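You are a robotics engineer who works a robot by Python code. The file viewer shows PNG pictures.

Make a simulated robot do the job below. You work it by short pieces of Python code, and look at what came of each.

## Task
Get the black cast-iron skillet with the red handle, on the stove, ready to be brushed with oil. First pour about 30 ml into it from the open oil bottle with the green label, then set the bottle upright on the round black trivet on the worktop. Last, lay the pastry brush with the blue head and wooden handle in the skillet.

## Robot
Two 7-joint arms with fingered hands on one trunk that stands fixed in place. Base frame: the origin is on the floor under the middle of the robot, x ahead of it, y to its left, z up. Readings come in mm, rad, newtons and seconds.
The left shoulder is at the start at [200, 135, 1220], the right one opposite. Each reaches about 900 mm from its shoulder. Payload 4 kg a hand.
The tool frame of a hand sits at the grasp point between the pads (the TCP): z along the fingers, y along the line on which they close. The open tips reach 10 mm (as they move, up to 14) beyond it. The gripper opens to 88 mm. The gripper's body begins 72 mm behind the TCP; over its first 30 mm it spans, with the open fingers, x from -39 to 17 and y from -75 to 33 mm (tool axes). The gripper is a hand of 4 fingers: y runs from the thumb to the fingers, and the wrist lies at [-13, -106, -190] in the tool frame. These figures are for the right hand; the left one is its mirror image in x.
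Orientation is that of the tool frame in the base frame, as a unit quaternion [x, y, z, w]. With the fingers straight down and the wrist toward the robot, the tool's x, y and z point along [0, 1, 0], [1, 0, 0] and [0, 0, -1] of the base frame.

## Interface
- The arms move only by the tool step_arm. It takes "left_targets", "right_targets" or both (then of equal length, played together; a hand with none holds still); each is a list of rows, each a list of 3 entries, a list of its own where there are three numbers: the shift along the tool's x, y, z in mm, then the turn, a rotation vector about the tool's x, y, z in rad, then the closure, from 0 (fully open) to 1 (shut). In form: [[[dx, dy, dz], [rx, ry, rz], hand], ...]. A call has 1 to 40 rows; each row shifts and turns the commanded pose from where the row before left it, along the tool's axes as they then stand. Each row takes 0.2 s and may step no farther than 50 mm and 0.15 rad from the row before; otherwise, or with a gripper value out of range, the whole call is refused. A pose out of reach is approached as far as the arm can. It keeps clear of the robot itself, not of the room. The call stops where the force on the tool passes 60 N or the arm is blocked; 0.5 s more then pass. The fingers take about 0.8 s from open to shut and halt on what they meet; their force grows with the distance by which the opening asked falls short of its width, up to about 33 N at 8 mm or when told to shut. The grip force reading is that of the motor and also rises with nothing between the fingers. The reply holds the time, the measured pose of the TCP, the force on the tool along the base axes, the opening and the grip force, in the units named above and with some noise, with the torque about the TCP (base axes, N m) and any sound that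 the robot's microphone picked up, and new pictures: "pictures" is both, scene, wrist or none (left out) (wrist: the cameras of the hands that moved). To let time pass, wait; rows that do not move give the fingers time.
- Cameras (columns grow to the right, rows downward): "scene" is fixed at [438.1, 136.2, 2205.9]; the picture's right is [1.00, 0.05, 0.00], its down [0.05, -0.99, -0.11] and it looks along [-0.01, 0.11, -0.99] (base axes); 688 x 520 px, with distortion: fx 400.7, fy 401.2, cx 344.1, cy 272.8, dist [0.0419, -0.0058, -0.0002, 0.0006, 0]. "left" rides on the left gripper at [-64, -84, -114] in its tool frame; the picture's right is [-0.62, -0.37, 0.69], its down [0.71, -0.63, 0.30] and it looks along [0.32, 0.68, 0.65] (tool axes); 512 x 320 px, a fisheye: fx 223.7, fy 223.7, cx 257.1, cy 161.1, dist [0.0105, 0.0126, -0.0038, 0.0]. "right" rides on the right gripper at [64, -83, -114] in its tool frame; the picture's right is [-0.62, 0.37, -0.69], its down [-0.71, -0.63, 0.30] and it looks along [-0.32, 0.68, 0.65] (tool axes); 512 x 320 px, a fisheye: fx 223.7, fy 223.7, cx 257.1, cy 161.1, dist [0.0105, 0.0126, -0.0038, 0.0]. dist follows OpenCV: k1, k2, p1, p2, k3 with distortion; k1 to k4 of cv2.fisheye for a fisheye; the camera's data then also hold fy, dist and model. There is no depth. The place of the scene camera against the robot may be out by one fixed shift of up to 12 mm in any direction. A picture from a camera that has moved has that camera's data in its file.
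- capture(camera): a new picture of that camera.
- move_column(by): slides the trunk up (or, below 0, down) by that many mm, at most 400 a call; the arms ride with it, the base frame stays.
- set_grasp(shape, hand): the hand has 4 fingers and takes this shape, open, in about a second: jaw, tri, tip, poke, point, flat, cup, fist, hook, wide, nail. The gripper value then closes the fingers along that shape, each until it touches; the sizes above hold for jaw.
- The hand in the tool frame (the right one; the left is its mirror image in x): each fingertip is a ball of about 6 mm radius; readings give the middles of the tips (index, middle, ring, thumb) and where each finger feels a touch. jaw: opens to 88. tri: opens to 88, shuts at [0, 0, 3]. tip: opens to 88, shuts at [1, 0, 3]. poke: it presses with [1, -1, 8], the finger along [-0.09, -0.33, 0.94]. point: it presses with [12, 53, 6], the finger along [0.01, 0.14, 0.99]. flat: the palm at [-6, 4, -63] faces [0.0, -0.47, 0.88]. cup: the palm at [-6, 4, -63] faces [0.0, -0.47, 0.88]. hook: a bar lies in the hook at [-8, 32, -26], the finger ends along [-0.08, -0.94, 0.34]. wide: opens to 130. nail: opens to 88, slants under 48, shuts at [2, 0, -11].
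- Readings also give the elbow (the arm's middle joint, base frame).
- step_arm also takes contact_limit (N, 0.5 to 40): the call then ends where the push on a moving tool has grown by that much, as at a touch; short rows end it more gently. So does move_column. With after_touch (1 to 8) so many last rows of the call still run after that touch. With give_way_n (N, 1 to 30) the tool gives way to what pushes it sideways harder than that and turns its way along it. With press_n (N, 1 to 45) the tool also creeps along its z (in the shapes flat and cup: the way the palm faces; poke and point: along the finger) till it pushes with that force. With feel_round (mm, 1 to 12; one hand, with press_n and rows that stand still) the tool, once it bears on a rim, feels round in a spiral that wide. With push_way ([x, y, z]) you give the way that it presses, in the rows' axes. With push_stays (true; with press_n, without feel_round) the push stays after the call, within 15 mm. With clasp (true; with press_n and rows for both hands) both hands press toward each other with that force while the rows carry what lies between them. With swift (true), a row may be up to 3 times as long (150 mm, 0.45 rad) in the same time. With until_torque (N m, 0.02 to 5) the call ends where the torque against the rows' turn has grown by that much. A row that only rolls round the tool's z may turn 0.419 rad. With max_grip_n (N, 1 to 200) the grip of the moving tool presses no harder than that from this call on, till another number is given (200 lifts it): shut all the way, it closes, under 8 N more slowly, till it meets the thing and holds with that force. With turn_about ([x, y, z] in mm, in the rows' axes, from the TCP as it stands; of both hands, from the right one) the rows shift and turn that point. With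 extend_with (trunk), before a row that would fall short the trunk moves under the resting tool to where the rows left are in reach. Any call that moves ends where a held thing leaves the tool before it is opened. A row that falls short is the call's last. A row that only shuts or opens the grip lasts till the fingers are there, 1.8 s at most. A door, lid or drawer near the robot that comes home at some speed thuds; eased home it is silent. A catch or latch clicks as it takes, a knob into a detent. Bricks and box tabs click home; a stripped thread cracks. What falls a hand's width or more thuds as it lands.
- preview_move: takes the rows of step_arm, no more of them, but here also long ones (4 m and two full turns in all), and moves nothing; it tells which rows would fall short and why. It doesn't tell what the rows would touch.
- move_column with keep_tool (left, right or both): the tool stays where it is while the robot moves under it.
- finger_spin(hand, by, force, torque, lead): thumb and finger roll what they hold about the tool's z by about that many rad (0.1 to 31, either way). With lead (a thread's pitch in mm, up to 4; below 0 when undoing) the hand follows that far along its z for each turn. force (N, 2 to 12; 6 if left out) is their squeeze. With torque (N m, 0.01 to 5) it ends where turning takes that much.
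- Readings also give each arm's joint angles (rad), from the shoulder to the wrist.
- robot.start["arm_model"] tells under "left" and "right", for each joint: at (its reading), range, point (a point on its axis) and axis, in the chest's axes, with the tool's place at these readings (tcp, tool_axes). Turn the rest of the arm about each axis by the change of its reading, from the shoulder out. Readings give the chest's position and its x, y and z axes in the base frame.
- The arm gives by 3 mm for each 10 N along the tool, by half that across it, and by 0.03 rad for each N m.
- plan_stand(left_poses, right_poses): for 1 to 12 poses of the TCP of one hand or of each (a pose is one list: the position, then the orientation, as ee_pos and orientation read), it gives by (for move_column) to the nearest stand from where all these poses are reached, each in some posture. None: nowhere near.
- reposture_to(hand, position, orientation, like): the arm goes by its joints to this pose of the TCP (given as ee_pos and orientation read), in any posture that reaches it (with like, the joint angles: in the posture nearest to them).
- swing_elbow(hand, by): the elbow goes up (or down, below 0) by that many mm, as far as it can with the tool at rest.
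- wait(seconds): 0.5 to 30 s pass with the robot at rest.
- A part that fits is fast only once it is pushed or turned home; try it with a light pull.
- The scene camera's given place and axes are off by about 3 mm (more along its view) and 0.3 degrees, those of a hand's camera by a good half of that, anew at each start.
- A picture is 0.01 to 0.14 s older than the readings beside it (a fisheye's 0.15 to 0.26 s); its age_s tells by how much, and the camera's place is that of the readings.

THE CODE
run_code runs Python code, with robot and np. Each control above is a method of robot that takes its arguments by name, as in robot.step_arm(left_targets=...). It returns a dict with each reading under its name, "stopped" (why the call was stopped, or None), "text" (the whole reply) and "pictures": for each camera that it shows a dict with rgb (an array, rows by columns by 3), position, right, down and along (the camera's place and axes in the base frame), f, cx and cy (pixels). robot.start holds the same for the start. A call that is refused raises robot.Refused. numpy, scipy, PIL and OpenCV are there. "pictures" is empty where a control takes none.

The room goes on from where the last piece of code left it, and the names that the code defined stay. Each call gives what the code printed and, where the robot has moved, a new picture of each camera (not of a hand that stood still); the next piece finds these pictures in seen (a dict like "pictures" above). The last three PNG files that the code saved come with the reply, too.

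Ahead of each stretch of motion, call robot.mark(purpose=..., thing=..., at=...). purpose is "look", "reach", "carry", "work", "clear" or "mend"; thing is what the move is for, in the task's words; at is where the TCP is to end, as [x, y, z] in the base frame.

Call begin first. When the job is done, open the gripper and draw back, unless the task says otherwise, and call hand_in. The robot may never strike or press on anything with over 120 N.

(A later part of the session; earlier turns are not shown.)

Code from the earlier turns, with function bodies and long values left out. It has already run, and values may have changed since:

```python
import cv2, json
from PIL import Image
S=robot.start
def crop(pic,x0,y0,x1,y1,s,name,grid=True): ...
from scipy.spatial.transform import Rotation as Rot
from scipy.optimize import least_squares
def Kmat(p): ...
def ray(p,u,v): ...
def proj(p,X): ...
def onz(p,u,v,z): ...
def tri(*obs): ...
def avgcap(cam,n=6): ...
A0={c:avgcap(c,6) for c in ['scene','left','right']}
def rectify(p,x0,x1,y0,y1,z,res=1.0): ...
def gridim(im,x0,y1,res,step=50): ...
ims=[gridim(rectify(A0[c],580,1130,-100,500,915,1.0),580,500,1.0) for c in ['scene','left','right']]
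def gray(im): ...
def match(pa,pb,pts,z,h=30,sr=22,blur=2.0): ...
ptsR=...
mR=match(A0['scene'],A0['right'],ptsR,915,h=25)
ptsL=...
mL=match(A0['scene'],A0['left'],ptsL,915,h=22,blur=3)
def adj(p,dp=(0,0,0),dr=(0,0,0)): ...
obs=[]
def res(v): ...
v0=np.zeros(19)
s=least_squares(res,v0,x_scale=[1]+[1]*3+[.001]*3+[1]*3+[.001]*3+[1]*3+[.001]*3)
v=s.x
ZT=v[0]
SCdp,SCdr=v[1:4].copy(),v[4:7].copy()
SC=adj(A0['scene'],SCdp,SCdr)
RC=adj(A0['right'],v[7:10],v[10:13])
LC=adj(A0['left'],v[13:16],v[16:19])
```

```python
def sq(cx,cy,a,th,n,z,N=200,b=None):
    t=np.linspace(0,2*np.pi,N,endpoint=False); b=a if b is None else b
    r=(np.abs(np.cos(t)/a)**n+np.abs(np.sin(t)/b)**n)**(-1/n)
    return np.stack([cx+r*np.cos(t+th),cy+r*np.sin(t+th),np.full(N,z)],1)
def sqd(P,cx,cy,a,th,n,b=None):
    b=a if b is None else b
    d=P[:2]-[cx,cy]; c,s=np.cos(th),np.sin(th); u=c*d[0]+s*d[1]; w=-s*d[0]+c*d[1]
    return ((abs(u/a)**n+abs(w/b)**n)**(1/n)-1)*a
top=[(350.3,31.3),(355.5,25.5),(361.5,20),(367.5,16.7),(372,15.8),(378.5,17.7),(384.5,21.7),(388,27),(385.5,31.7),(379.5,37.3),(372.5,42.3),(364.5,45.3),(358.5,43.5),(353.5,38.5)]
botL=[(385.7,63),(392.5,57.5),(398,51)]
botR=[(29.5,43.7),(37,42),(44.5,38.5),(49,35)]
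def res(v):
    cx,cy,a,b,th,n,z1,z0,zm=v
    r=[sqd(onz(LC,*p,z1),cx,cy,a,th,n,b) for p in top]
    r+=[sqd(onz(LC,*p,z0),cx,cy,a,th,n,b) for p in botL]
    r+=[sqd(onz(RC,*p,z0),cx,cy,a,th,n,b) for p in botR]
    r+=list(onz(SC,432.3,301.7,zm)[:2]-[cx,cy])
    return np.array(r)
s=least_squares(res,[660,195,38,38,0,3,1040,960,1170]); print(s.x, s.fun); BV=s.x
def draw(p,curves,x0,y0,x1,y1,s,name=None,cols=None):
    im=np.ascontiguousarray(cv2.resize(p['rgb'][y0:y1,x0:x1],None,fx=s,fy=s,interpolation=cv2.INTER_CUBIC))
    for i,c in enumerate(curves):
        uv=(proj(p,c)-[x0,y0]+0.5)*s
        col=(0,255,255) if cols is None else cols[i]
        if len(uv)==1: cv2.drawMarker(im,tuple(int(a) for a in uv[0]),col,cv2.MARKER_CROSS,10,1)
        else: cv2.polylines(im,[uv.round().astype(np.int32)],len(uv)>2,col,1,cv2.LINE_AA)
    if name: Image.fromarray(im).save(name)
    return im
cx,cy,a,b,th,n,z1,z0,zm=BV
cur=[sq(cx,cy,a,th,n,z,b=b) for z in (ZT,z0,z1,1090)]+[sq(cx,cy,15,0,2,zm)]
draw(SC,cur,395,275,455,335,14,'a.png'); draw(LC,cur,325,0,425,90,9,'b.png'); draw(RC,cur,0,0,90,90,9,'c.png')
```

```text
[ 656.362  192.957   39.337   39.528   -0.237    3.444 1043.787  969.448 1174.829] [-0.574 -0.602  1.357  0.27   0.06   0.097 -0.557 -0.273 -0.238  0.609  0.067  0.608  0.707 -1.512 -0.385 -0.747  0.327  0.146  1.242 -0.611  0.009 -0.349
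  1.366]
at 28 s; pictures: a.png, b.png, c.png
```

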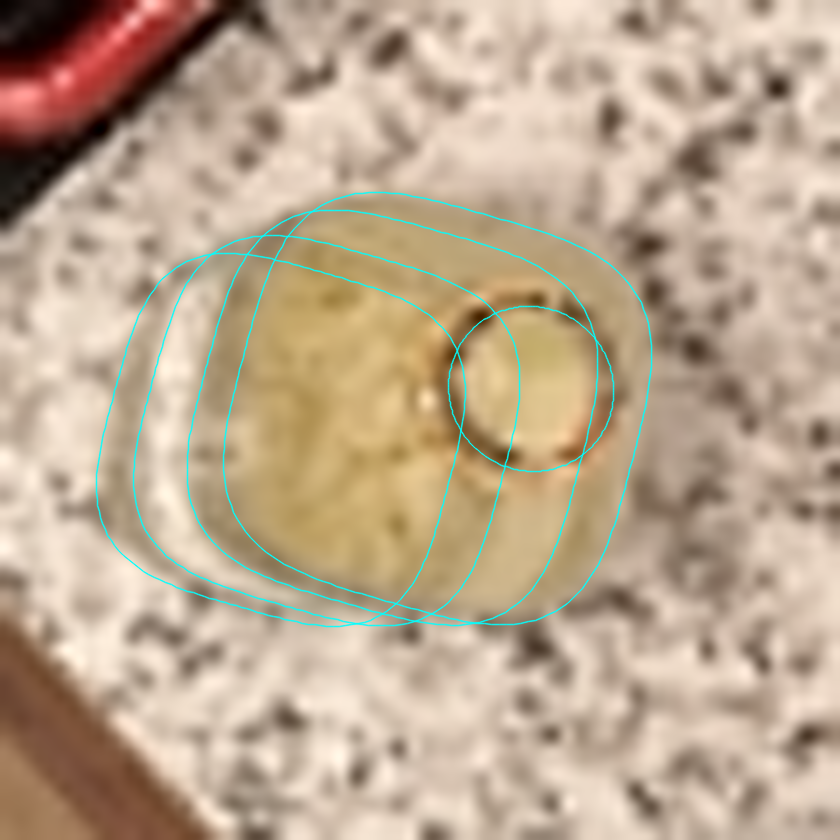

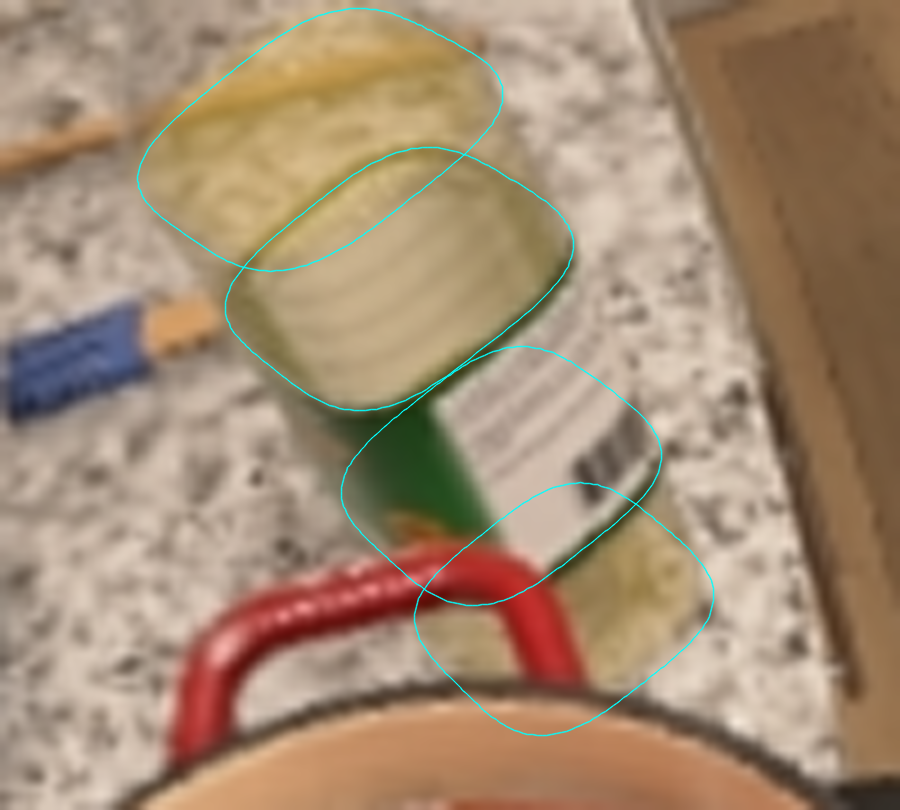

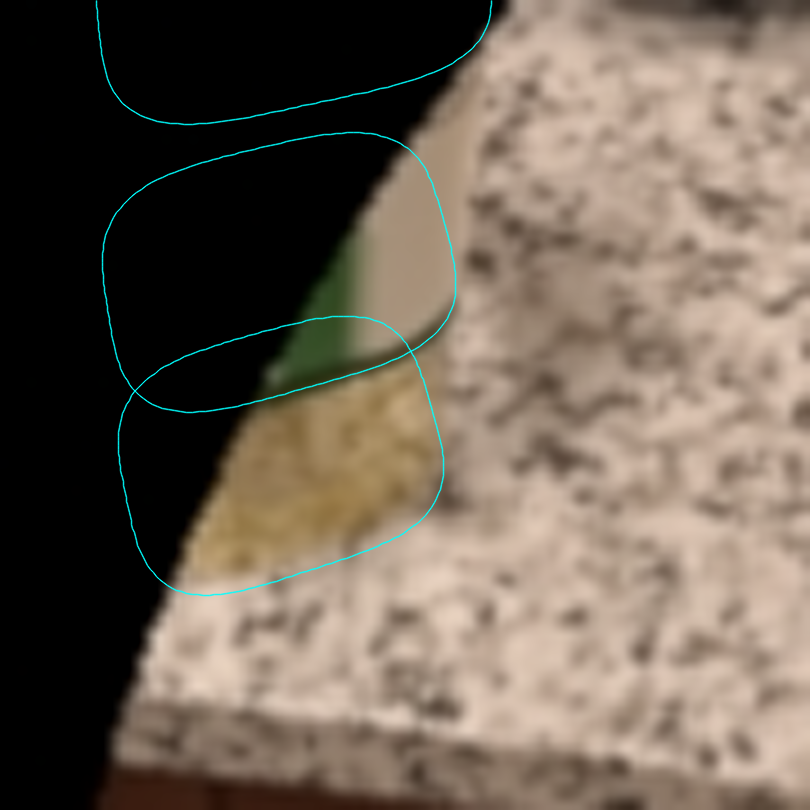

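```python
def fitcirc(obs,v0):
    def res(v): return np.array([np.linalg.norm(onz(p,a,b,v[2])[:2]-v[:2])-v[3] for p,a,b in obs])
    s=least_squares(res,v0); return s.x,np.std(s.fun)
c1=lambda X,Y:(SC,280+X/7-.5,20+Y/7-.5)
c2=lambda X,Y:(LC,180+X/7-.5,220+Y/7-.5)
rim=[c1(*p) for p in [(230,600),(245,505),(290,420),(380,355),(500,330),(570,342),(768,580),(755,670),(720,735),(590,835),(500,846),(410,833),(245,680)]]+[c2(*p) for p in [(400,258),(330,305),(275,385),(246,470),(250,580),(272,690)]]
SK,e=fitcirc(rim,[440,830,980,125]); print('skillet rim',SK,e)
flo=[c1(*p) for p in [(275,640),(295,545),(370,460),(500,423),(620,455),(695,535),(720,620),(290,730)]]+[c2(*p) for p in [(490,295),(420,335),(370,410),(353,500),(362,600),(392,690)]]
SF,e=fitcirc(flo,[440,830,940,105]); print('skillet floor',SF,e)
c3=lambda X,Y:(SC,200+X/2-.5,Y/2-.5); c4=lambda X,Y:(LC,X/2-.5,Y/2-.5)
pot=[c3(*p) for p in [(259,475),(283,416),(340,395),(398,418),(421,475),(398,532),(340,555),(283,533)]]+[c4(*p) for p in [(614,300),(630,235),(690,168),(760,153),(830,175),(880,270),(860,345),(800,405),(730,424),(660,402),(625,355)]]
PT,e=fitcirc(pot,[500,390,1050,120]); print('pot',PT,e)
print('pot handle near bottle',tri((SC,394.5,282.5),(LC,378.5,62)),tri((SC,412,267),(LC,349,71)))
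print('pot other handle',tri((SC,343,193),(LC,343,234)),tri((SC,326,208),(LC,385,235)))
for z in (1450,1500,1550,1600,1650): print('hood corner',z,onz(SC,501,208,z),onz(SC,310,10,z))
print('cab corner',tri((SC,545,203),(LC,114.5,51)))
print('stove corners',onz(SC,371,309,925),onz(SC,220,145,925),onz(SC,339,45,925),onz(SC,492,202,925))
print('other pan handle end',onz(SC,260,87,1000))
print('crock',tri((SC,567.5,261),(LC,253.5,34)))
crop(A0['left'],0,0,200,130,5,'a.png'); crop(A0['scene'],210,60,380,240,5,'b.png'); crop(A0['left'],140,80,300,320,4,'c.png')
```

```text
skillet rim [422.183 825.632 985.096 123.097] 1.123547019155356
skillet floor [423.155 822.296 945.469 106.365] 1.2680566852198203
pot [ 495.803  382.97  1045.173  119.319] 1.6268801909377875
pot handle near bottle (array([ 575.6,  254. , 1045.2]), [np.float64(2.7), np.float64(2.7)]) (array([ 624.2,  300.3, 1039.9]), [np.float64(0.2), np.float64(0.2)])
pot other handle (array([ 411.8,  521.1, 1015.8]), [np.float64(0.3), np.float64(0.3)]) (array([ 362.7,  465.1, 1035.7]), [np.float64(1.8), np.float64(1.8)])
hood corner 1450 [ 723.548  364.243 1450.   ] [ 336.26   754.878 1450.   ]
hood corner 1500 [ 704.362  349.213 1500.   ] [ 342.768  713.932 1500.   ]
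hood corner 1550 [ 685.176  334.183 1550.   ] [ 349.276  672.986 1550.   ]
hood corner 1600 [ 665.99   319.153 1600.   ] [ 355.784  632.039 1600.   ]
hood corner 1650 [ 646.804  304.123 1650.   ] [ 362.292  591.093 1650.   ]
cab corner (array([ 820.6,  473.5, 1391. ]), [np.float64(77.5), np.float64(77.5)])
stove corners [516.367 175.979 925.   ] [ -4.408 694.298 925.   ] [ 372.872 1063.885  925.   ] [896.005 540.895 925.   ]
other pan handle end [ 133.295  857.534 1000.   ]
crock (array([1059.8,  332.9, 1058.7]), [np.float64(1.6), np.float64(1.6)])
at 28 s; pictures: a.png, b.png, c.png
```

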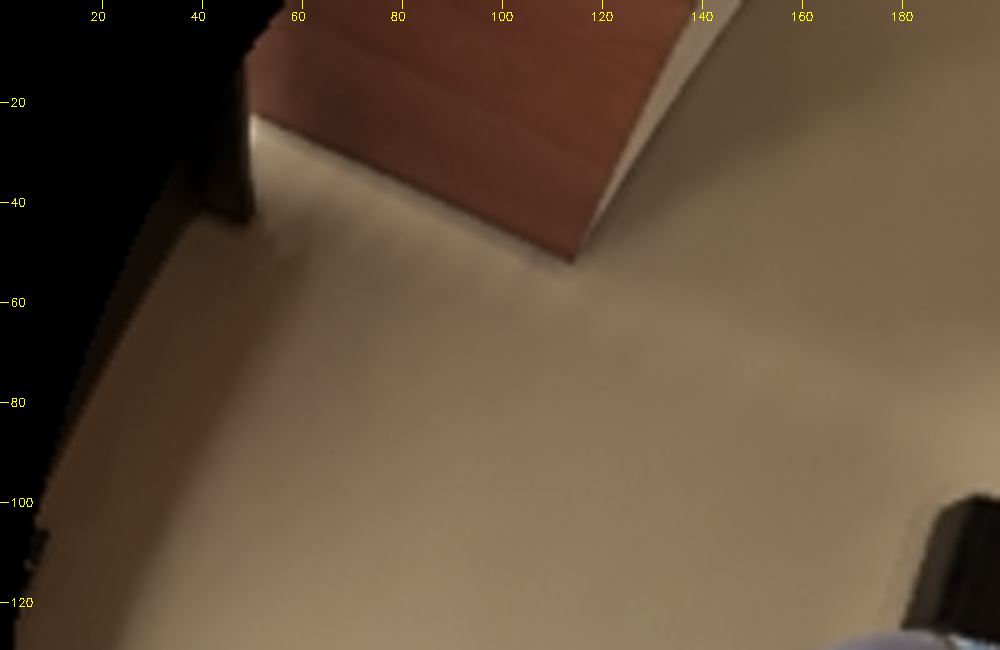

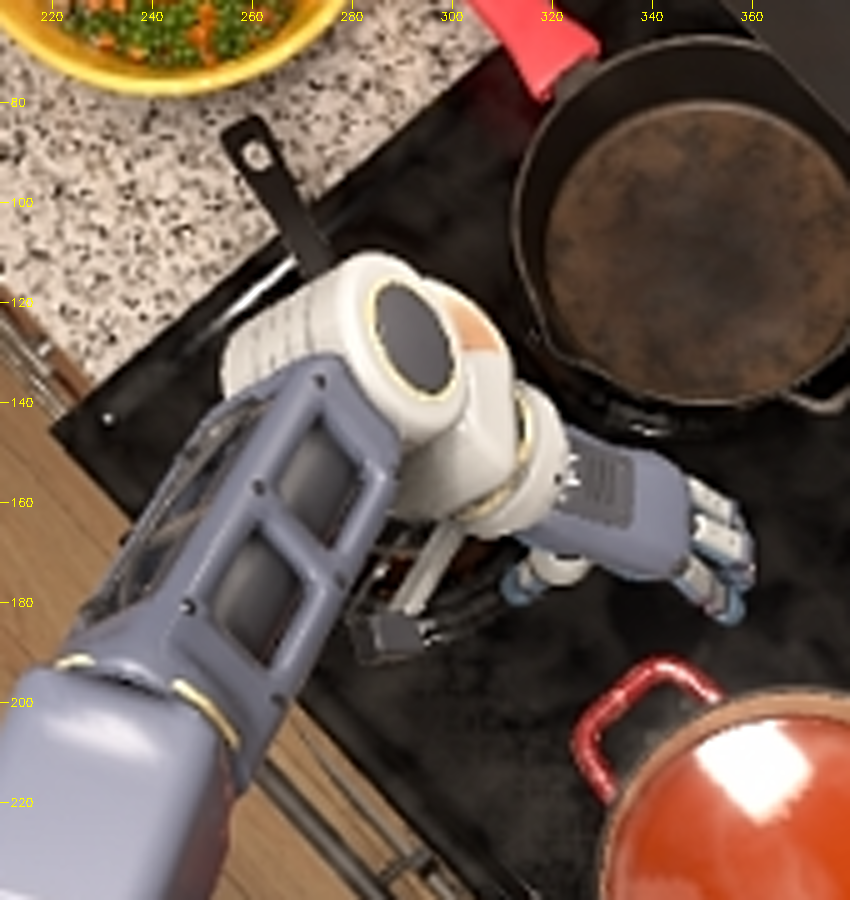

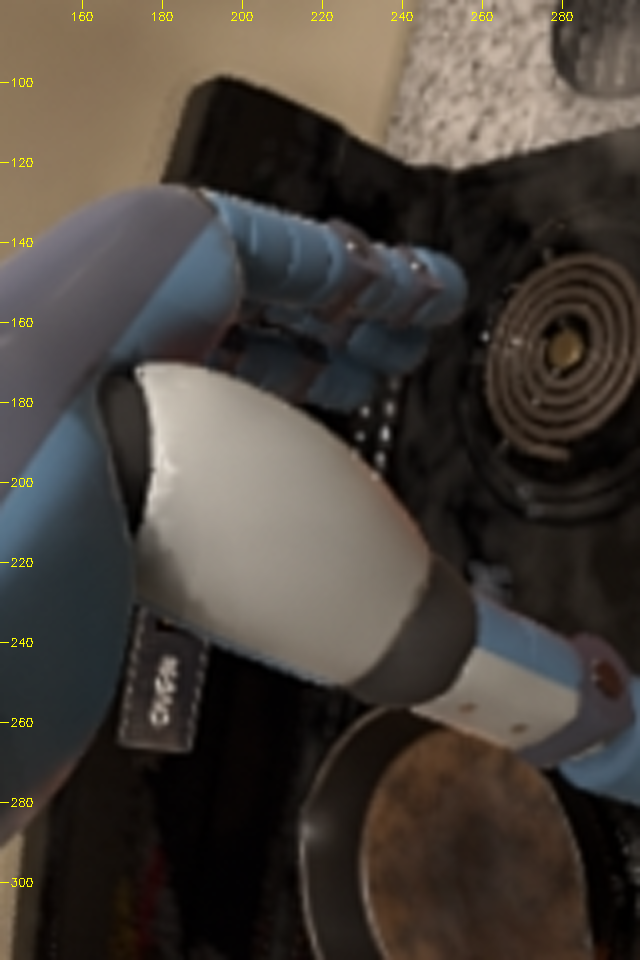

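```python
print('hood corner',tri((SC,501,208),(LC,49.5,44)))
for z in (1350,1380,1400,1420): print('cab',onz(SC,545,203,z), onz(LC,114.5,51,z))
AM=S['arm_model']['left']
AT=np.array(AM['at']); PTS=np.array(AM['point']); AX=np.array(AM['axis']); AX/=np.linalg.norm(AX,axis=1)[:,None]
RNG=np.array(AM['range']); TCP0=np.array(AM['tcp']); TA0=np.array(AM['tool_axes'])
print(TA0, Rot.from_quat(S['left_orientation']).as_matrix().T)
def fk(q,chest=(202,0.5,1218.8)):
    R=np.eye(3); t=np.zeros(3); pts=[]; axs=[]
    for i in range(7):
        pts.append(R@PTS[i]+t); axs.append(R@AX[i])
        Ri=Rot.from_rotvec(AX[i]*(q[i]-AT[i])).as_matrix()
        t=R@(PTS[i]-Ri@PTS[i])+t; R=R@Ri
    c=np.array(chest)
    return R@TCP0+t+c, R@TA0.T, np.array(pts)+c, np.array(axs)
p,Rm,pts,axs=fk(S['left_joint angles']); print(p,Rm,pts)
print(np.linalg.norm(pts[3]-pts[1]),np.linalg.norm(pts[5]-pts[3]))
p,Rm,pts,axs=fk(np.zeros(7)); print(p,Rm,pts,axs)
```

```text
hood corner (array([ 681. ,  446.8, 1478.5]), [np.float64(95.5), np.float64(95.5)])
cab [ 855.51   409.024 1350.   ] [ -56.912  310.663 1350.   ]
cab [ 840.709  399.489 1380.   ] [ 419.074  441.98  1380.   ]
cab [ 830.842  393.132 1400.   ] [ 736.398  529.524 1400.   ]
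cab [ 820.975  386.775 1420.   ] [1053.722  617.069 1420.   ]
[[-0.001  1.     0.   ]
 [ 1.     0.001  0.001]
 [ 0.001  0.    -1.   ]] [[-0.003  1.     0.   ]
 [ 1.     0.003  0.   ]
 [ 0.     0.    -1.   ]]
[ 394.051  475.641 1260.474] [[-0.001  1.     0.001]
 [ 1.     0.001 -0.   ]
 [-0.     0.001 -1.   ]] [[ 200.9    135.3   1069.3  ]
 [ 200.7    135.3   1219.3  ]
 [ 204.576  143.665 1327.004]
 [ 221.885  199.192 1575.326]
 [ 246.188  303.63  1557.113]
 [ 287.835  488.153 1450.165]
 [ 330.038  488.153 1394.267]]
362.3336710024359 321.7344242796538
[ 229.462  122.557 2114.737] [[-0.    -0.799  0.601]
 [ 1.    -0.    -0.   ]
 [ 0.     0.601  0.799]] [[ 200.9    135.3   1069.3  ]
 [ 200.747  135.314 1219.3  ]
 [ 200.632  135.248 1327.397]
 [ 237.408  135.264 1579.775]
 [ 200.346  135.229 1682.03 ]
 [ 200.074  135.127 1899.334]
 [ 200.03   135.132 1969.374]] [[-0.001 -0.     1.   ]
 [-0.     1.     0.   ]
 [ 0.001  0.    -1.   ]
 [-0.     1.     0.   ]
 [ 0.001  0.    -1.   ]
 [-0.     1.     0.   ]
 [ 0.001  0.    -1.   ]]
at 28 s; pictures: none, as the robot has not moved
```

```python
U=np.array([0.7071,-0.7071,0]); W=np.array([0.7071,0.7071,0])
o,d=ray(LC,49.5,44)
for t in range(400,1100,100):
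    X=o+d*t; print(X.round(),round(X@U),round(X@W))
for px in [(38,42),(20,80),(7,103),(9,107)]:
    o,d=ray(LC,*px); X=o+d*(1170-o@W)/(d@W); print(px,X.round(),round(X@U),round(X@W))
for px in [(195,98),(186,102),(252,121),(237,120),(240,100),(248,70)]:
    o,d=ray(LC,*px); X=o+d*(243-o@U)/(d@U); print('back',px,X.round(),round(X@U),round(X@W), onz(LC,*px,ZT)@W)
for z in (1550,1600,1650,1700): X=onz(SC,501,208,z); Y=onz(SC,310,10,z); print(z,X@U,X@W,Y@U,Y@W)
print('skillet',np.r_[SK[:2],0]@U,np.r_[SK[:2],0]@W)
```

```text
[ 668.  543. 1499.] 88 856
[ 757.  575. 1530.] 128 942
[ 846.  608. 1562.] 168 1028
[ 935.  641. 1593.] 208 1114
[1024.  673. 1625.] 248 1200
[1113.  706. 1656.] 288 1286
[1202.  738. 1688.] 328 1372
(38, 42) [ 987.  668. 1651.] 226 1170
(20, 80) [ 902.  752. 1640.] 106 1170
(7, 103) [ 854.  801. 1646.] 37 1170
(9, 107) [ 848.  806. 1635.] 30 1170
back (195, 98) [ 948.  604. 1133.] 243 1097 1637.1882418117104
back (186, 102) [ 985.  641. 1137.] 243 1150 1762.7958976682796
back (252, 121) [914. 570. 930.] 243 1049 1072.352668485707
back (237, 120) [946. 602. 960.] 243 1095 1163.2830234258481
back (240, 100) [ 864.  521. 1047.] 243 979 1174.8442607198567
back (248, 70) [ 777.  433. 1132.] 243 856 1170.7090218743572
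1550 248.18751308050665 720.7885740185188 -228.89511871768434 722.841049352918
1600 245.24878307569708 696.594399538456 -195.34010051419895 698.4898737307783
1650 242.3100530708876 672.4002250583931 -161.7850823107136 674.1386981086388
1700 239.37132306607796 648.2060505783301 -128.2300641072282 649.787522486499
skillet -285.2788990272747 882.3296534913856
at 28 s; pictures: none, as the robot has not moved
```

```python
from scipy.interpolate import CubicSpline, PchipInterpolator
from scipy.spatial.transform import RotationSpline, Slerp
def hv(deg): return np.array([np.cos(np.radians(deg)),np.sin(np.radians(deg)),0.])
def RB(psi,pitch=10):
    e1=hv(psi); up=np.array([0,0,1.]); p=np.radians(pitch)
    z=np.cos(p)*e1-np.sin(p)*up; x=np.sin(p)*e1+np.cos(p)*up
    return np.stack([x,np.cross(z,x),z],1)
def pose(r,h='left'): return np.array(r[h+'_ee_pos'],float),Rot.from_quat(r[h+'_orientation']).as_matrix()
def rows_from(p0,R0,poses,grip):
    rows=[]; g=np.broadcast_to(grip,(len(poses),))
    for (p,R),gi in zip(poses,g):
        rows.append([[float(a) for a in R0.T@(p-p0)],[float(a) for a in Rot.from_matrix(R0.T@R).as_rotvec()],float(gi)]); p0,R0=p,R
    return rows
def smooth_path(wps,vmax=35,wmax=0.1,ramp=3,n=None,ramp_out=None):
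    P=np.array([w[0] for w in wps],float); Rs=Rot.from_matrix(np.array([w[1] for w in wps]))
    seg=[max(np.linalg.norm(P[i+1]-P[i])/vmax,(Rs[i].inv()*Rs[i+1]).magnitude()/wmax,1e-3) for i in range(len(P)-1)]
    t=np.r_[0,np.cumsum(seg)]
    cs=CubicSpline(t,P,bc_type='natural') ; rs=RotationSpline(t,Rs) if len(P)>2 else Slerp(t,Rs)
    tt=np.linspace(0,t[-1],600); pp=cs(tt); rr=rs(tt)
    ds=np.maximum(np.linalg.norm(np.diff(pp,axis=0),axis=1)/vmax,(rr[:-1].inv()*rr[1:]).magnitude()/wmax)
    s=np.r_[0,np.cumsum(ds)]; ro=ramp if ramp_out is None else ramp_out
    N=1
    while True:
        k=np.arange(N); w=np.minimum(1,np.minimum((k+1)/(ramp+1),(N-k)/(ro+1)))
        if (n is None and w.sum()>=s[-1]) or N==n: break
        N+=1
    ti=np.interp(np.cumsum(w)/w.sum()*s[-1],s,tt)
    return [(cs(x),rs(x).as_matrix()) for x in ti]
r0=robot.wait(seconds=0.5); CP,CR=pose(r0); CR=TA0.T.copy(); CR=Rot.from_matrix(CR).as_matrix()
PSI=90+np.degrees(BV[4]); BC=np.array([BV[0],BV[1],ZT+108]); RG=RB(PSI)
pre=BC-115*hv(PSI)+[0,0,20]
Rmid=Slerp([0,1],Rot.from_matrix([CR,RG]))
wps=[(CP,CR),(np.array([500,255,1235.]),Rmid(0.45).as_matrix()),(np.array([585,95,1140.]),Rmid(0.85).as_matrix()),(pre,RG)]
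path=smooth_path(wps,40,0.12); print(len(path))
for p,R in path: print(p.round(),(p+R@[13,-106,-190]).round(),(p+R@[0,80,0]).round(),(p+R@[-64,-84,-114]).round())
pv=robot.preview_move(left_targets=rows_from(CP,CR,path+[(BC,RG)],0)); print(pv)
```

```text
18
[ 399.  467. 1259.] [ 292.  476. 1449.] [ 479.  467. 1260.] [ 314.  400. 1371.]
[ 407.  450. 1259.] [ 299.  450. 1448.] [ 487.  449. 1259.] [ 321.  379. 1367.]
[ 420.  425. 1257.] [ 310.  412. 1446.] [ 500.  423. 1259.] [ 332.  347. 1359.]
[ 436.  391. 1255.] [ 325.  362. 1440.] [ 516.  388. 1257.] [ 347.  304. 1348.]
[ 453.  357. 1252.] [ 339.  312. 1432.] [ 533.  352. 1255.] [ 361.  263. 1336.]
[ 469.  323. 1248.] [ 352.  263. 1422.] [ 549.  317. 1251.] [ 375.  223. 1321.]
[ 485.  289. 1242.] [ 365.  214. 1408.] [ 564.  282. 1246.] [ 389.  184. 1305.]
[ 500.  255. 1235.] [ 377.  166. 1392.] [ 579.  247. 1238.] [ 402.  146. 1286.]
[ 515.  221. 1226.] [ 389.  119. 1372.] [ 594.  211. 1229.] [ 414.  109. 1265.]
[ 530.  188. 1214.] [ 400.   74. 1348.] [ 609.  177. 1218.] [ 427.   74. 1240.]
[ 544.  157. 1200.] [ 412.   32. 1319.] [ 623.  144. 1203.] [ 440.   42. 1213.]
[ 560.  128. 1181.] [ 424.   -7. 1285.] [ 639.  114. 1183.] [ 454.   15. 1181.]
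[ 576.  105. 1156.] [ 437.  -38. 1245.] [ 654.   89. 1158.] [ 468.   -7. 1144.]
[ 592.   89. 1126.] [ 451.  -59. 1200.] [ 670.   73. 1127.] [ 484.  -19. 1102.]
[ 608.   83. 1092.] [ 464.  -68. 1154.] [ 686.   65. 1093.] [ 498.  -22. 1060.]
[ 619.   81. 1066.] [ 474.  -72. 1120.] [ 697.   63. 1066.] [ 509.  -22. 1028.]
[ 626.   81. 1048.] [ 480.  -73. 1097.] [ 704.   63. 1048.] [ 515.  -20. 1007.]
[ 629.   81. 1039.] [ 483.  -74. 1085.] [ 707.   62. 1039.] [519. -19. 996.]
{'stopped': None, 'text': 'left hand would fall short: row 7, 8, 9, 10, 11, 12, 13, 14, 15, 16, 17, 18, 19 (row 7: joint 4 at its end (1 is at the shoulder); short by 10.0 mm and 0.035 rad; another posture of the arm reaches the last pose; with extend_with the robot looks for a place from which the rows are in reach)\nleft fingertips at the last pose, as now bent (base frame): [[703.0, 182.0, 1015.0], [705.0, 186.0, 1028.0], [705.0, 185.0, 1043.0], [607.0, 206.0, 1020.0]]', 'left hand would fall short': 'row 7, 8, 9, 10, 11, 12, 13, 14, 15, 16, 17, 18, 19 (row 7: joint 4 at its end (1 is at the shoulder); short by 10.0 mm and 0.035 rad; another posture of the arm reaches the last pose; with extend_with the robot looks for a place from which the rows are in reach)', 'left fingertips at the last pose, as now bent (base frame)': [[703.0, 182.0, 1015.0], [705.0, 186.0, 1028.0], [705.0, 185.0, 1043.0], [607.0, 206.0, 1020.0]], 'pictures': {}}
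at 29 s; pictures: scene
```

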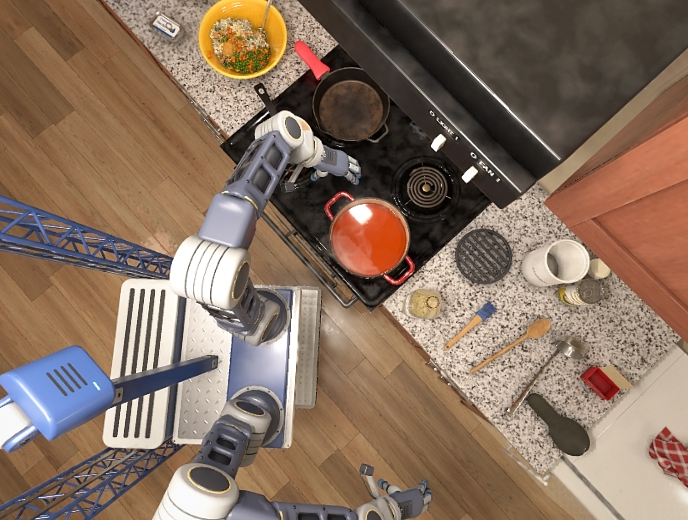

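```python
def ik(p,R,q0,chest=(202,0.5,1218.8),it=60):
    q=np.array(q0,float)
    for _ in range(it):
        pc,Rc,pts,axs=fk(q,chest)
        e=np.r_[(p-pc)/300,Rot.from_matrix(R@Rc.T).as_rotvec()]
        if np.linalg.norm(e)<1e-5: break
        J=np.vstack([np.cross(axs,pc-pts).T/300,axs.T])
        dq=J.T@np.linalg.solve(J@J.T+1e-4*np.eye(6),e)
        q=np.clip(q+dq*min(1,0.3/np.abs(dq).max()),RNG[:,0]+0.02,RNG[:,1]-0.02)
    return q,np.linalg.norm(e[:3])*300,pts
def simpath(path,q0,every=2,chest=(202,0.5,1218.8)):
    q=np.array(q0,float)
    for i,(p,R) in enumerate(path):
        q,e,pts=ik(p,R,q,chest)
        if i%every==0 or i==len(path)-1: print(i,'tcp',p.round(),'q',q.round(2),'elb',pts[3].round(),'wr',pts[5].round(),'err',round(e,1))
    return q
wps=[(CP,CR),(np.array([545,345,1262.]),Rmid(0.3).as_matrix()),(np.array([612,190,1258.]),Rmid(0.6).as_matrix()),(np.array([625,90,1170.]),Rmid(0.87).as_matrix()),(pre,RG)]
path=smooth_path(wps,42,0.12); print(len(path))
q=simpath(path+[(BC,RG)],r0['left_joint angles'])
print(robot.preview_move(left_targets=rows_from(CP,CR,path+[(BC,RG)],0))['text'])
up=np.array([0,0,1.])
path2=smooth_path([(BC,RG),(BC+up*170,RG),(np.array([660,450,1200.]),RB(85)),(np.array([520,700,1190.]),RB(88)),(np.array([330,830,1150.]),RB(85))],40,0.1)
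q2=simpath(path2,q,3)
Rp=Rot.from_rotvec(hv(85)*np.radians(65)).as_matrix()@RB(85)
q3=simpath(smooth_path([path2[-1],(np.array([290,845,1080.]),Rp)]),q2,4)
print(Rp)
```

```text
19
0 tcp [ 403.  470. 1260.] q [ 1.11  0.07 -0.19  2.03  0.78  1.   -1.74] elb [ 221.  193. 1576.] wr [ 296.  479. 1449.] err 0.0
2 tcp [ 444.  441. 1258.] q [ 1.03 -0.01 -0.12  2.13  0.81  0.81 -1.71] elb [ 213.  165. 1580.] wr [ 335.  432. 1447.] err 0.0
4 tcp [ 506.  389. 1259.] q [ 0.89 -0.1   0.04  2.24  0.82  0.49 -1.62] elb [ 202.  134. 1582.] wr [ 393.  352. 1441.] err 0.0
6 tcp [ 557.  328. 1264.] q [ 0.9  -0.16  0.37  2.31  0.55  0.2  -1.24] elb [ 197.  109. 1581.] wr [ 439.  262. 1435.] err 0.0
8 tcp [ 593.  256. 1269.] q [ 1.39 -0.34  1.08  2.33  0.24  0.09 -0.75] elb [ 214.   28. 1565.] wr [ 469.  164. 1423.] err 0.0
10 tcp [ 614.  180. 1254.] q [ 1.52 -0.67  1.38  2.34  0.32  0.04 -0.61] elb [ 226.  -86. 1505.] wr [ 483.   62. 1382.] err 0.0
12 tcp [ 623.  117. 1210.] q [ 1.51 -1.06  1.55  2.34  0.43  0.03 -0.49] elb [ 220. -180. 1396.] wr [ 485.  -23. 1305.] err 0.0
14 tcp [ 626.   81. 1140.] q [ 1.49 -1.43  1.7   2.29  0.55  0.06 -0.36] elb [ 208. -224. 1267.] wr [ 483.  -70. 1206.] err 0.0
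16 tcp [ 629.   79. 1069.] q [ 1.49 -1.45  1.85  2.24  0.05  0.07  0.31] elb [ 207. -225. 1254.] wr [ 482.  -89. 1159.] err 27.5
18 tcp [ 629.   81. 1039.] q [ 1.55 -1.45  2.02  2.2  -1.22  0.23  1.59] elb [ 227. -225. 1248.] wr [ 483.  -87. 1111.] err 21.7
19 tcp [ 656.  193. 1019.] q [ 1.95 -1.45  2.19  2.26  1.01 -0.58 -0.73] elb [ 362. -188. 1243.] wr [ 511.   37. 1067.] err 2.6
left hand would fall short: row 13, 14, 15, 16, 17, 18, 19, 20 (row 13: the arm would meet the robot's body; short by 18.0 mm and 0.052 rad; another posture of the arm reaches the last pose; with extend_with the robot looks for a place from which the rows are in reach)
left fingertips at the last pose, as now bent (base frame): [[703.0, 182.0, 1014.0], [705.0, 185.0, 1028.0], [705.0, 185.0, 1042.0], [607.0, 205.0, 1020.0]]
0 tcp [ 656.  191. 1029.] q [ 1.94 -1.43  2.17  2.27  0.99 -0.57 -0.74] elb [ 361. -189. 1249.] wr [ 510.   37. 1074.] err 0.0
3 tcp [ 655.  179. 1115.] q [ 1.85 -1.23  2.    2.35  0.89 -0.5  -0.85] elb [ 330. -187. 1325.] wr [ 508.   25. 1160.] err 0.0
6 tcp [ 660.  225. 1211.] q [ 1.89 -0.98  1.79  2.38  0.66 -0.48 -0.96] elb [ 330. -141. 1415.] wr [ 516.   67. 1256.] err 0.0
9 tcp [ 667.  340. 1214.] q [ 2.14 -1.06  1.73  2.33  0.19 -0.59 -0.53] elb [ 403. -111. 1392.] wr [ 535.  151. 1260.] err 32.2
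12 tcp [ 659.  454. 1200.] q [ 2.14 -1.42  1.57  2.34 -0.2  -0.83  0.09] elb [ 425. -144. 1275.] wr [ 536.  157. 1245.] err 180.3
15 tcp [ 625.  565. 1193.] q [ 2.14 -1.43  1.57  2.47 -0.2  -1.24  0.04] elb [ 425. -144. 1271.] wr [ 494.  168. 1238.] err 330.1
18 tcp [ 560.  660. 1193.] q [ 2.14 -1.02  1.59  2.55 -0.43 -1.99 -0.47] elb [ 399. -104. 1405.] wr [ 464.  183. 1276.] err 576.2
21 tcp [ 474.  738. 1183.] q [ 2.14 -0.83  2.12  2.55 -1.22 -1.99 -2.53] elb [ 370.  -67. 1468.] wr [ 473.  118. 1226.] err 829.1
24 tcp [ 379.  801. 1162.] q [ 2.14 -0.76  1.52  2.55 -2.84  1.99  2.98] elb [ 365.  -52. 1482.] wr [ 446.  210. 1313.] err 689.0
27 tcp [ 330.  830. 1150.] q [ 2.14 -0.65  1.51  2.55 -2.84  1.99  2.98] elb [ 349.  -27. 1507.] wr [ 440.  219. 1321.] err 715.5
0 tcp [ 329.  830. 1149.] q [ 2.14 -0.65  1.5   2.55 -2.84  1.99  2.98] elb [ 348.  -26. 1509.] wr [ 439.  221. 1323.] err 714.9
4 tcp [ 318.  834. 1130.] q [ 2.14 -0.61  1.42  2.55 -2.84  1.99  2.98] elb [ 341.  -14. 1518.] wr [ 426.  237. 1336.] err 713.0
8 tcp [ 305.  839. 1106.] q [ 2.14 -0.58  1.34  2.55 -2.84  1.99  2.98] elb [ 335.   -6. 1525.] wr [ 412.  251. 1348.] err 720.1
12 tcp [ 292.  844. 1084.] q [ 2.14 -0.57  1.29  2.55 -2.84  1.99  2.98] elb [ 332.   -2. 1528.] wr [ 403.  259. 1355.] err 733.0
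14 tcp [ 290.  845. 1080.] q [ 2.14 -0.57  1.28  2.55 -2.84  1.99  2.98] elb [ 331.   -2. 1528.] wr [ 401.  261. 1356.] err 736.1
[[ 0.904  0.421 -0.071]
 [ 0.095 -0.037  0.995]
 [ 0.416 -0.906 -0.073]]
at 29 s; pictures: scene
```

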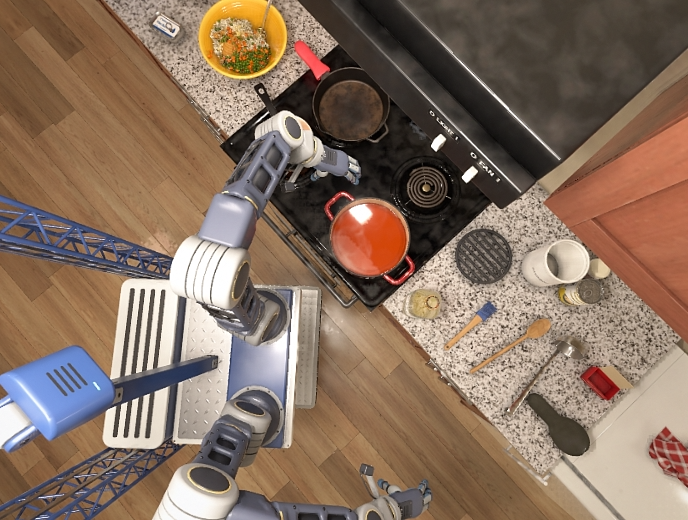

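```python
def swivel(pts):
    s,e,w=pts[1],pts[3],pts[5]; n=(w-s)/np.linalg.norm(w-s); u=up-n*(n@up); u/=np.linalg.norm(u); l=np.cross(u,n)
    return np.degrees(np.arctan2((e-s)@l,(e-s)@u))
def ik_sw(p,R,sw,q0,chest=(202,0.5,1218.8)):
    def res(q):
        pc,Rc,pts,axs=fk(q,chest)
        return np.r_[(p-pc)/300,Rot.from_matrix(R@Rc.T).as_rotvec(),(swivel(pts)-sw)/200]
    s=least_squares(res,np.clip(q0,RNG[:,0]+1e-3,RNG[:,1]-1e-3),bounds=(RNG[:,0],RNG[:,1])); return s.x,s.cost
q0=np.array(r0['left_joint angles']); print(swivel(fk(q0)[2]), swivel(fk(AT)[2]))
for name,p,R in [('pre',pre,RG),('grasp',BC,RG),('lift',BC+up*170,RG),('overskillet',np.array([330,830,1150.]),RB(85)),('pour',np.array([290,845,1080.]),Rp),('trivet',np.array([871,361,1030.]),RB(85))]:
    for sw in (-20,0,20):
        for g in ([0,0.3,0,2.2,2.5,1,-2],[0,0.3,0,2.2,-0.6,-1,1]):
            q,c=ik_sw(p,R,sw,np.array(g,float)); print(name,sw,q.round(2),round(c,5),fk(q)[2][3].round())
```

```text
-1.1451328254076643 -1.140497017810927
pre -20 [-0.99  0.99 -0.39  2.2   1.43 -1.11 -1.41] 0.0 [ 389. -125. 1388.]
pre -20 [-0.99  0.99 -0.39  2.2   1.43 -1.11 -1.41] 0.0 [ 389. -125. 1388.]
pre 0 [-0.64  0.93  0.    2.2   1.32 -1.43 -1.47] 0.0 [ 451.  -50. 1404.]
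pre 0 [-0.64  0.93  0.    2.2   1.32 -1.43 -1.47] 0.0 [ 451.  -50. 1404.]
pre 20 [-0.29  0.99  0.39  2.2   1.19 -1.74 -1.57] 0.0 [ 504.   32. 1388.]
pre 20 [-0.29  0.99  0.39  2.2   1.19 -1.74 -1.57] 0.0 [ 504.   32. 1388.]
grasp -20 [-0.65  1.04 -0.36  2.26  1.05 -1.21 -1.2 ] 0.0 [ 471.  -53. 1371.]
grasp -20 [-0.65  1.04 -0.36  2.26  1.05 -1.21 -1.2 ] 0.0 [ 471.  -53. 1371.]
grasp 0 [-0.3   0.99  0.    2.26  0.98 -1.49 -1.38] 0.0 [ 508.   39. 1386.]
grasp 0 [-0.3   0.99  0.    2.26  0.98 -1.49 -1.38] 0.0 [ 508.   39. 1386.]
grasp 20 [ 0.04  1.04  0.37  2.26  0.85 -1.75 -1.58] 0.0 [ 530.  136. 1371.]
grasp 20 [ 0.04  1.04  0.37  2.26  0.85 -1.75 -1.58] 0.0 [ 530.  136. 1371.]
lift -20 [-0.9   0.56 -0.7   2.38  1.06 -0.97 -1.55] 0.0 [ 353.  -20. 1509.]
lift -20 [-0.9   0.56 -0.7   2.38 -2.09  0.97  1.59] 0.0 [ 353.  -20. 1509.]
lift 0 [-0.3   0.45  0.    2.38  1.05 -1.27 -1.74] 0.0 [ 383.   78. 1527.]
lift 0 [-0.3   0.45  0.    2.38 -2.1   1.27  1.4 ] 0.0 [ 383.   78. 1527.]
lift 20 [ 0.3   0.56  0.7   2.38  0.98 -1.55 -1.92] 0.0 [ 414.  175. 1509.]
lift 20 [ 0.3   0.56  0.7   2.38 -2.16  1.55  1.22] 0.0 [ 414.  175. 1509.]
overskillet -20 [ 2.13  1.1   1.08  1.46  0.52  0.09 -3.  ] 0.09911 [  52.  431. 1366.]
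overskillet -20 [ 1.25  0.91 -0.45  1.63 -0.79 -1.18 -0.76] 0.0 [ 281.  430. 1414.]
overskillet 0 [ 1.55  0.86 -0.    1.63 -0.92 -0.98 -0.96] 0.0 [ 205.  432. 1427.]
overskillet 0 [ 1.55  0.86 -0.    1.63 -0.92 -0.98 -0.96] 0.0 [ 205.  432. 1427.]
overskillet 20 [-1.2  -0.95 -2.57  1.64 -1.03 -0.68 -1.23] 0.0005 [ 107.  432. 1405.]
overskillet 20 [ 1.86  0.91  0.45  1.63 -1.01 -0.76 -1.16] 0.0 [ 129.  433. 1414.]
pour -20 [ 1.15  0.93 -0.44  1.58 -0.79 -0.41 -1.62] 0.0 [ 313.  424. 1408.]
pour -20 [ 1.15  0.93 -0.44  1.58 -0.79 -0.41 -1.62] 0.0 [ 313.  424. 1408.]
pour 0 [ 1.44  0.88 -0.    1.58 -0.38 -0.26 -2.3 ] 0.0 [ 240.  434. 1421.]
pour 0 [ 1.44  0.88 -0.    1.58 -0.38 -0.26 -2.3 ] 0.0 [ 240.  434. 1421.]
pour 20 [ 1.66  0.91  0.32  1.59  0.13 -0.24 -3.  ] 0.00048 [ 185.  441. 1414.]
pour 20 [ 1.66  0.91  0.32  1.59  0.13 -0.24 -3.  ] 0.00048 [ 185.  441. 1414.]
trivet -20 [-0.13  1.21 -0.36  1.39  1.05 -0.84 -1.74] 0.0 [ 549.  103. 1313.]
trivet -20 [-0.13  1.21 -0.36  1.39  1.05 -0.84 -1.74] 0.0 [ 549.  103. 1313.]
trivet 0 [ 0.09  1.18  0.    1.39  0.89 -1.03 -1.9 ] 0.0 [ 546.  167. 1324.]
trivet 0 [ 0.09  1.18  0.    1.39  0.89 -1.03 -1.9 ] 0.0 [ 546.  167. 1324.]
trivet 20 [ 0.32  1.21  0.36  1.39  0.71 -1.2  -2.09] 0.0 [ 537.  231. 1313.]
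trivet 20 [ 0.32  1.21  0.36  1.39  0.71 -1.2  -2.09] 0.0 [ 537.  231. 1313.]
at 29 s; pictures: none, as the robot has not moved
```

```python
qpre,_=ik_sw(pre,RG,0,np.array([0,0.3,0,2.2,1.3,-1,-1.5]))
jp=[]
for t in np.linspace(0,1,17)[1:]:
    q=q0+(qpre-q0)*t; p,R,pts,_=fk(q); jp.append((p,R))
    print(round(t,2),p.round(),'fing',(p+R@[0,80,0]).round(),'thumb',(p+R@[0,-78,0]).round(),'wr',pts[5].round(),'elb',pts[3].round(),'z',R[:,2].round(2))
print(robot.preview_move(left_targets=rows_from(CP,CR,jp+[(BC,RG)],0))['text'])
qq=simpath(jp,q0,3)
```

```text
0.06 [ 439.  479. 1235.] fing [ 519.  479. 1233.] thumb [ 361.  479. 1237.] wr [ 337.  483. 1427.] elb [ 239.  212. 1571.] z [-0.02  0.05 -1.  ]
0.12 [ 482.  476. 1210.] fing [ 562.  476. 1206.] thumb [ 404.  476. 1213.] wr [ 384.  471. 1404.] elb [ 260.  222. 1566.] z [-0.04  0.09 -0.99]
0.19 [ 522.  466. 1184.] fing [ 602.  466. 1179.] thumb [ 444.  466. 1189.] wr [ 429.  451. 1380.] elb [ 282.  228. 1560.] z [-0.06  0.15 -0.99]
0.25 [ 559.  451. 1159.] fing [ 638.  451. 1153.] thumb [ 481.  450. 1166.] wr [ 470.  424. 1356.] elb [ 306.  229. 1553.] z [-0.09  0.2  -0.98]
0.31 [ 591.  430. 1136.] fing [ 671.  431. 1127.] thumb [ 514.  430. 1144.] wr [ 506.  391. 1332.] elb [ 330.  226. 1545.] z [-0.11  0.26 -0.96]
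0.38 [ 619.  405. 1113.] fing [ 698.  406. 1103.] thumb [ 541.  405. 1123.] wr [ 537.  354. 1308.] elb [ 355.  219. 1536.] z [-0.12  0.33 -0.94]
0.44 [ 641.  378. 1092.] fing [ 720.  379. 1081.] thumb [ 564.  377. 1103.] wr [ 562.  311. 1284.] elb [ 379.  206. 1527.] z [-0.14  0.4  -0.91]
0.5 [ 658.  347. 1073.] fing [ 737.  348. 1061.] thumb [ 581.  346. 1085.] wr [ 581.  266. 1260.] elb [ 402.  190. 1516.] z [-0.14  0.48 -0.87]
0.56 [ 670.  315. 1057.] fing [ 749.  316. 1044.] thumb [ 593.  315. 1070.] wr [ 592.  219. 1236.] elb [ 422.  169. 1505.] z [-0.14  0.56 -0.82]
0.62 [ 676.  283. 1044.] fing [ 755.  283. 1031.] thumb [ 599.  283. 1056.] wr [ 596.  171. 1213.] elb [ 439.  144. 1492.] z [-0.12  0.64 -0.76]
0.69 [ 678.  249. 1034.] fing [ 757.  249. 1022.] thumb [ 601.  250. 1046.] wr [ 593.  123. 1190.] elb [ 452.  116. 1479.] z [-0.1   0.72 -0.69]
0.75 [ 676.  216. 1028.] fing [ 755.  213. 1018.] thumb [ 599.  219. 1039.] wr [ 583.   77. 1168.] elb [ 462.   86. 1465.] z [-0.06  0.79 -0.61]
0.81 [ 670.  183. 1026.] fing [ 749.  178. 1017.] thumb [ 592.  188. 1034.] wr [ 566.   33. 1146.] elb [ 467.   53. 1451.] z [-0.    0.86 -0.51]
0.88 [ 660.  149. 1027.] fing [ 739.  141. 1021.] thumb [ 582.  157. 1033.] wr [ 544.   -7. 1125.] elb [ 467.   19. 1436.] z [ 0.07  0.91 -0.41]
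0.94 [ 646.  115. 1032.] fing [ 725.  102. 1028.] thumb [ 569.  128. 1035.] wr [ 516.  -43. 1104.] elb [ 462.  -16. 1420.] z [ 0.14  0.94 -0.3 ]
1.0 [ 629.   81. 1039.] fing [ 707.   62. 1039.] thumb [ 554.   99. 1039.] wr [ 483.  -74. 1085.] elb [ 451.  -50. 1404.] z [ 0.23  0.96 -0.17]
every row is in reach
left fingertips at the last pose, as now bent (base frame): [[703.0, 182.0, 1014.0], [705.0, 185.0, 1028.0], [705.0, 185.0, 1042.0], [607.0, 205.0, 1020.0]]
0 tcp [ 439.  479. 1235.] q [ 1.06  0.14 -0.15  2.01  0.8   0.88 -1.71] elb [ 238.  213. 1571.] wr [ 337.  483. 1427.] err 0.0
3 tcp [ 559.  451. 1159.] q [ 0.81  0.3  -0.02  2.05  0.83  0.39 -1.61] elb [ 297.  237. 1553.] wr [ 470.  424. 1356.] err 0.0
6 tcp [ 641.  378. 1092.] q [ 0.33  0.46 -0.15  2.09  0.8  -0.03 -1.4 ] elb [ 381.  203. 1526.] wr [ 562.  311. 1284.] err 0.0
9 tcp [ 676.  283. 1044.] q [-0.19  0.64 -0.34  2.13  1.03 -0.38 -1.41] elb [ 443.  102. 1487.] wr [ 596.  171. 1213.] err 0.0
12 tcp [ 670.  183. 1026.] q [-0.54  0.8  -0.31  2.16  1.24 -0.79 -1.44] elb [ 451.   -0. 1444.] wr [ 566.   33. 1146.] err 0.0
15 tcp [ 629.   81. 1039.] q [-0.88  0.96 -0.26  2.2   1.39 -1.22 -1.42] elb [ 410. -101. 1397.] wr [ 483.  -74. 1085.] err 0.0
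at 29 s; pictures: scene
```

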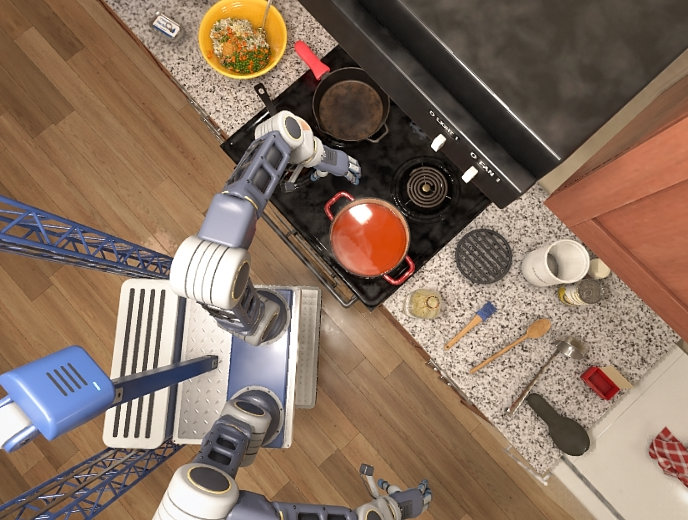

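```python
HP=np.array([[x,y,z] for x in (-20,10,39) for y,z in [(80,-5),(75,-35),(55,-60),(33,-90),(0,-63),(-40,-65),(-65,-40),(-78,-5),(-75,-90)]]+[[-64,-84,-114],[-90,-100,-130],[13,-106,-190]],float)
def clr_bottle(X):
    r=np.hypot(X[:,0]-BV[0],X[:,1]-BV[1]); prof=np.array([[46,z] for z in range(912,1100,10)]+[[46-(z-1100)*.56,z] for z in range(1100,1150,5)]+[[18,z] for z in range(1150,1181,5)]+[[0,1180]])
    return np.min(np.hypot(r[:,None]-prof[:,0],X[:,2:3]-prof[:,1]))
def clr_pot(X):
    r=np.hypot(X[:,0]-PT[0],X[:,1]-PT[1]); d=np.hypot(np.maximum(r-123,0),np.maximum(X[:,2]-1048,0)).min()
    H=np.array([[576,254,1045],[600,277,1045],[624,300,1045],[412,521,1040],[363,465,1040],[388,493,1040]])
    return min(d,np.linalg.norm(X[:,None]-H,axis=2).min()-8)
def jpath(qs,ts,n=60):
    cs=CubicSpline(ts,qs,bc_type='natural'); return [fk(cs(t))[:2] for t in np.linspace(ts[0],ts[-1],n)]
pre=BC-95*hv(PSI)+[0,0,30]
qpre,_=ik_sw(pre,RG,0,qpre)
def Rat(t): return fk(q0+(qpre-q0)*t)[1]
q1,_=ik_sw(np.array([615,350,1245.]),Rat(0.35),0,q0+(qpre-q0)*.35)
q2,_=ik_sw(np.array([665,160,1250.]),Rat(0.7),0,q0+(qpre-q0)*.65)
q3,_=ik_sw(np.array([643,75,1150.]),Rat(0.92),0,q0+(qpre-q0)*.9)
print(q0,q1,q2,q3,qpre,sep='\n')
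dense=jpath([q0,q1,q2,q3,qpre],[0,.37,.65,.85,1],14)
dense[0]=(CP,CR); dense[-1]=(pre,RG)
path=smooth_path(dense,42,0.12)
for p,R in path:
    X=p+HP@R.T; print(p.round(),round(clr_bottle(X)),round(clr_pot(X)))
qq=simpath(path,q0,3)
print(robot.preview_move(left_targets=rows_from(CP,CR,path+[(BC,RG)],0))['text'])
```

```text
[ 1.129  0.087 -0.208  2.     0.77   1.037 -1.737]
[ 0.46   0.118 -0.003  1.99  -0.017  0.442 -0.558]
[-0.272  0.222  0.002  1.991  1.965 -0.868 -2.439]
[-0.605  0.555  0.002  2.171  1.51  -1.221 -1.844]
[-0.583  0.902  0.001  2.237  1.265 -1.431 -1.469]
[ 394.  472. 1257.] 310 212
[ 392.  467. 1253.] 306 202
[ 389.  459. 1246.] 299 188
[ 384.  449. 1238.] 290 170
[ 379.  443. 1232.] 286 155
[ 374.  441. 1228.] 287 145
[ 375.  441. 1226.] 289 138
[ 392.  443. 1226.] 284 134
[ 423.  443. 1227.] 271 135
[ 464.  435. 1229.] 246 141
[ 502.  420. 1230.] 217 148
[ 538.  401. 1232.] 187 157
[ 573.  379. 1236.] 161 170
[ 605.  357. 1242.] 140 189
[ 635.  335. 1251.] 131 207
[ 663.  314. 1263.] 136 208
[ 690.  294. 1277.] 121 212
[ 716.  273. 1294.] 111 223
[ 737.  252. 1311.] 110 238
[ 748.  236. 1324.] 114 252
[ 749.  222. 1327.] 114 260
[ 737.  208. 1316.] 107 254
[ 718.  197. 1298.] 97 243
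[ 698.  185. 1279.] 90 233
[ 678.  172. 1262.] 93 228
[ 656.  155. 1244.] 85 226
[ 637.  133. 1222.] 72 223
[ 629.  115. 1202.] 76 217
[ 630.   99. 1186.] 90 211
[ 637.   84. 1171.] 104 205
[ 644.   74. 1145.] 108 190
[ 645.   75. 1104.] 91 169
[ 641.   85. 1075.] 81 151
[ 636.   95. 1058.] 77 138
[ 634.  101. 1049.] 76 132
0 tcp [ 394.  472. 1257.] q [ 1.12  0.08 -0.21  2.01  0.74  1.02 -1.7 ] elb [ 222.  198. 1576.] wr [ 293.  486. 1450.] err 0.0
3 tcp [ 384.  449. 1238.] q [ 1.03  0.09 -0.18  2.01  0.46  1.   -1.35] elb [ 229.  197. 1575.] wr [ 331.  474. 1448.] err 0.0
6 tcp [ 375.  441. 1226.] q [ 0.89  0.1  -0.15  2.01  0.06  0.97 -0.86] elb [ 242.  196. 1574.] wr [ 388.  451. 1443.] err 0.0
9 tcp [ 464.  435. 1229.] q [ 0.67  0.11 -0.06  2.   -0.28  0.78 -0.37] elb [ 260.  185. 1573.] wr [ 477.  381. 1439.] err 0.0
12 tcp [ 573.  379. 1236.] q [ 0.59  0.12  0.06  2.   -0.16  0.54 -0.43] elb [ 267.  177. 1573.] wr [ 521.  324. 1440.] err 0.0
15 tcp [ 663.  314. 1263.] q [ 0.6   0.12  0.23  1.98  0.12  0.31 -0.69] elb [ 271.  173. 1573.] wr [ 547.  277. 1443.] err 0.0
18 tcp [ 737.  252. 1311.] q [ 0.06  0.13 -0.15  1.97  0.16 -0.01 -0.68] elb [ 282.  146. 1572.] wr [ 570.  210. 1445.] err 0.0
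21 tcp [ 737.  208. 1316.] q [-1.19  0.57 -1.48  1.96  0.54  0.07 -0.73] elb [ 309.  -34. 1521.] wr [ 586.  104. 1434.] err 0.0
24 tcp [ 678.  172. 1262.] q [-1.3   0.82 -1.61  1.98  0.5   0.44 -0.68] elb [ 305. -109. 1466.] wr [ 582.   46. 1412.] err 0.0
27 tcp [ 629.  115. 1202.] q [-1.48  1.13 -1.6   2.07  0.44  0.53 -0.58] elb [ 268. -185. 1375.] wr [ 554.  -44. 1330.] err 0.0
30 tcp [ 644.   74. 1145.] q [-1.6   1.42 -1.48  2.18  0.56  0.22 -0.42] elb [ 229. -223. 1269.] wr [ 515.  -83. 1221.] err 0.0
33 tcp [ 636.   95. 1058.] q [-1.62  1.71 -1.28  2.23  0.69  0.03 -0.28] elb [ 218. -222. 1159.] wr [ 490.  -59. 1105.] err 0.0
34 tcp [ 634.  101. 1049.] q [-1.62  1.74 -1.26  2.24  0.7   0.02 -0.27] elb [ 217. -220. 1148.] wr [ 488.  -54. 1095.] err 0.0
every row is in reach
left fingertips at the last pose, as now bent (base frame): [[704.0, 183.0, 1015.0], [705.0, 186.0, 1028.0], [705.0, 185.0, 1043.0], [607.0, 206.0, 1020.0]]
at 29 s; pictures: scene
```

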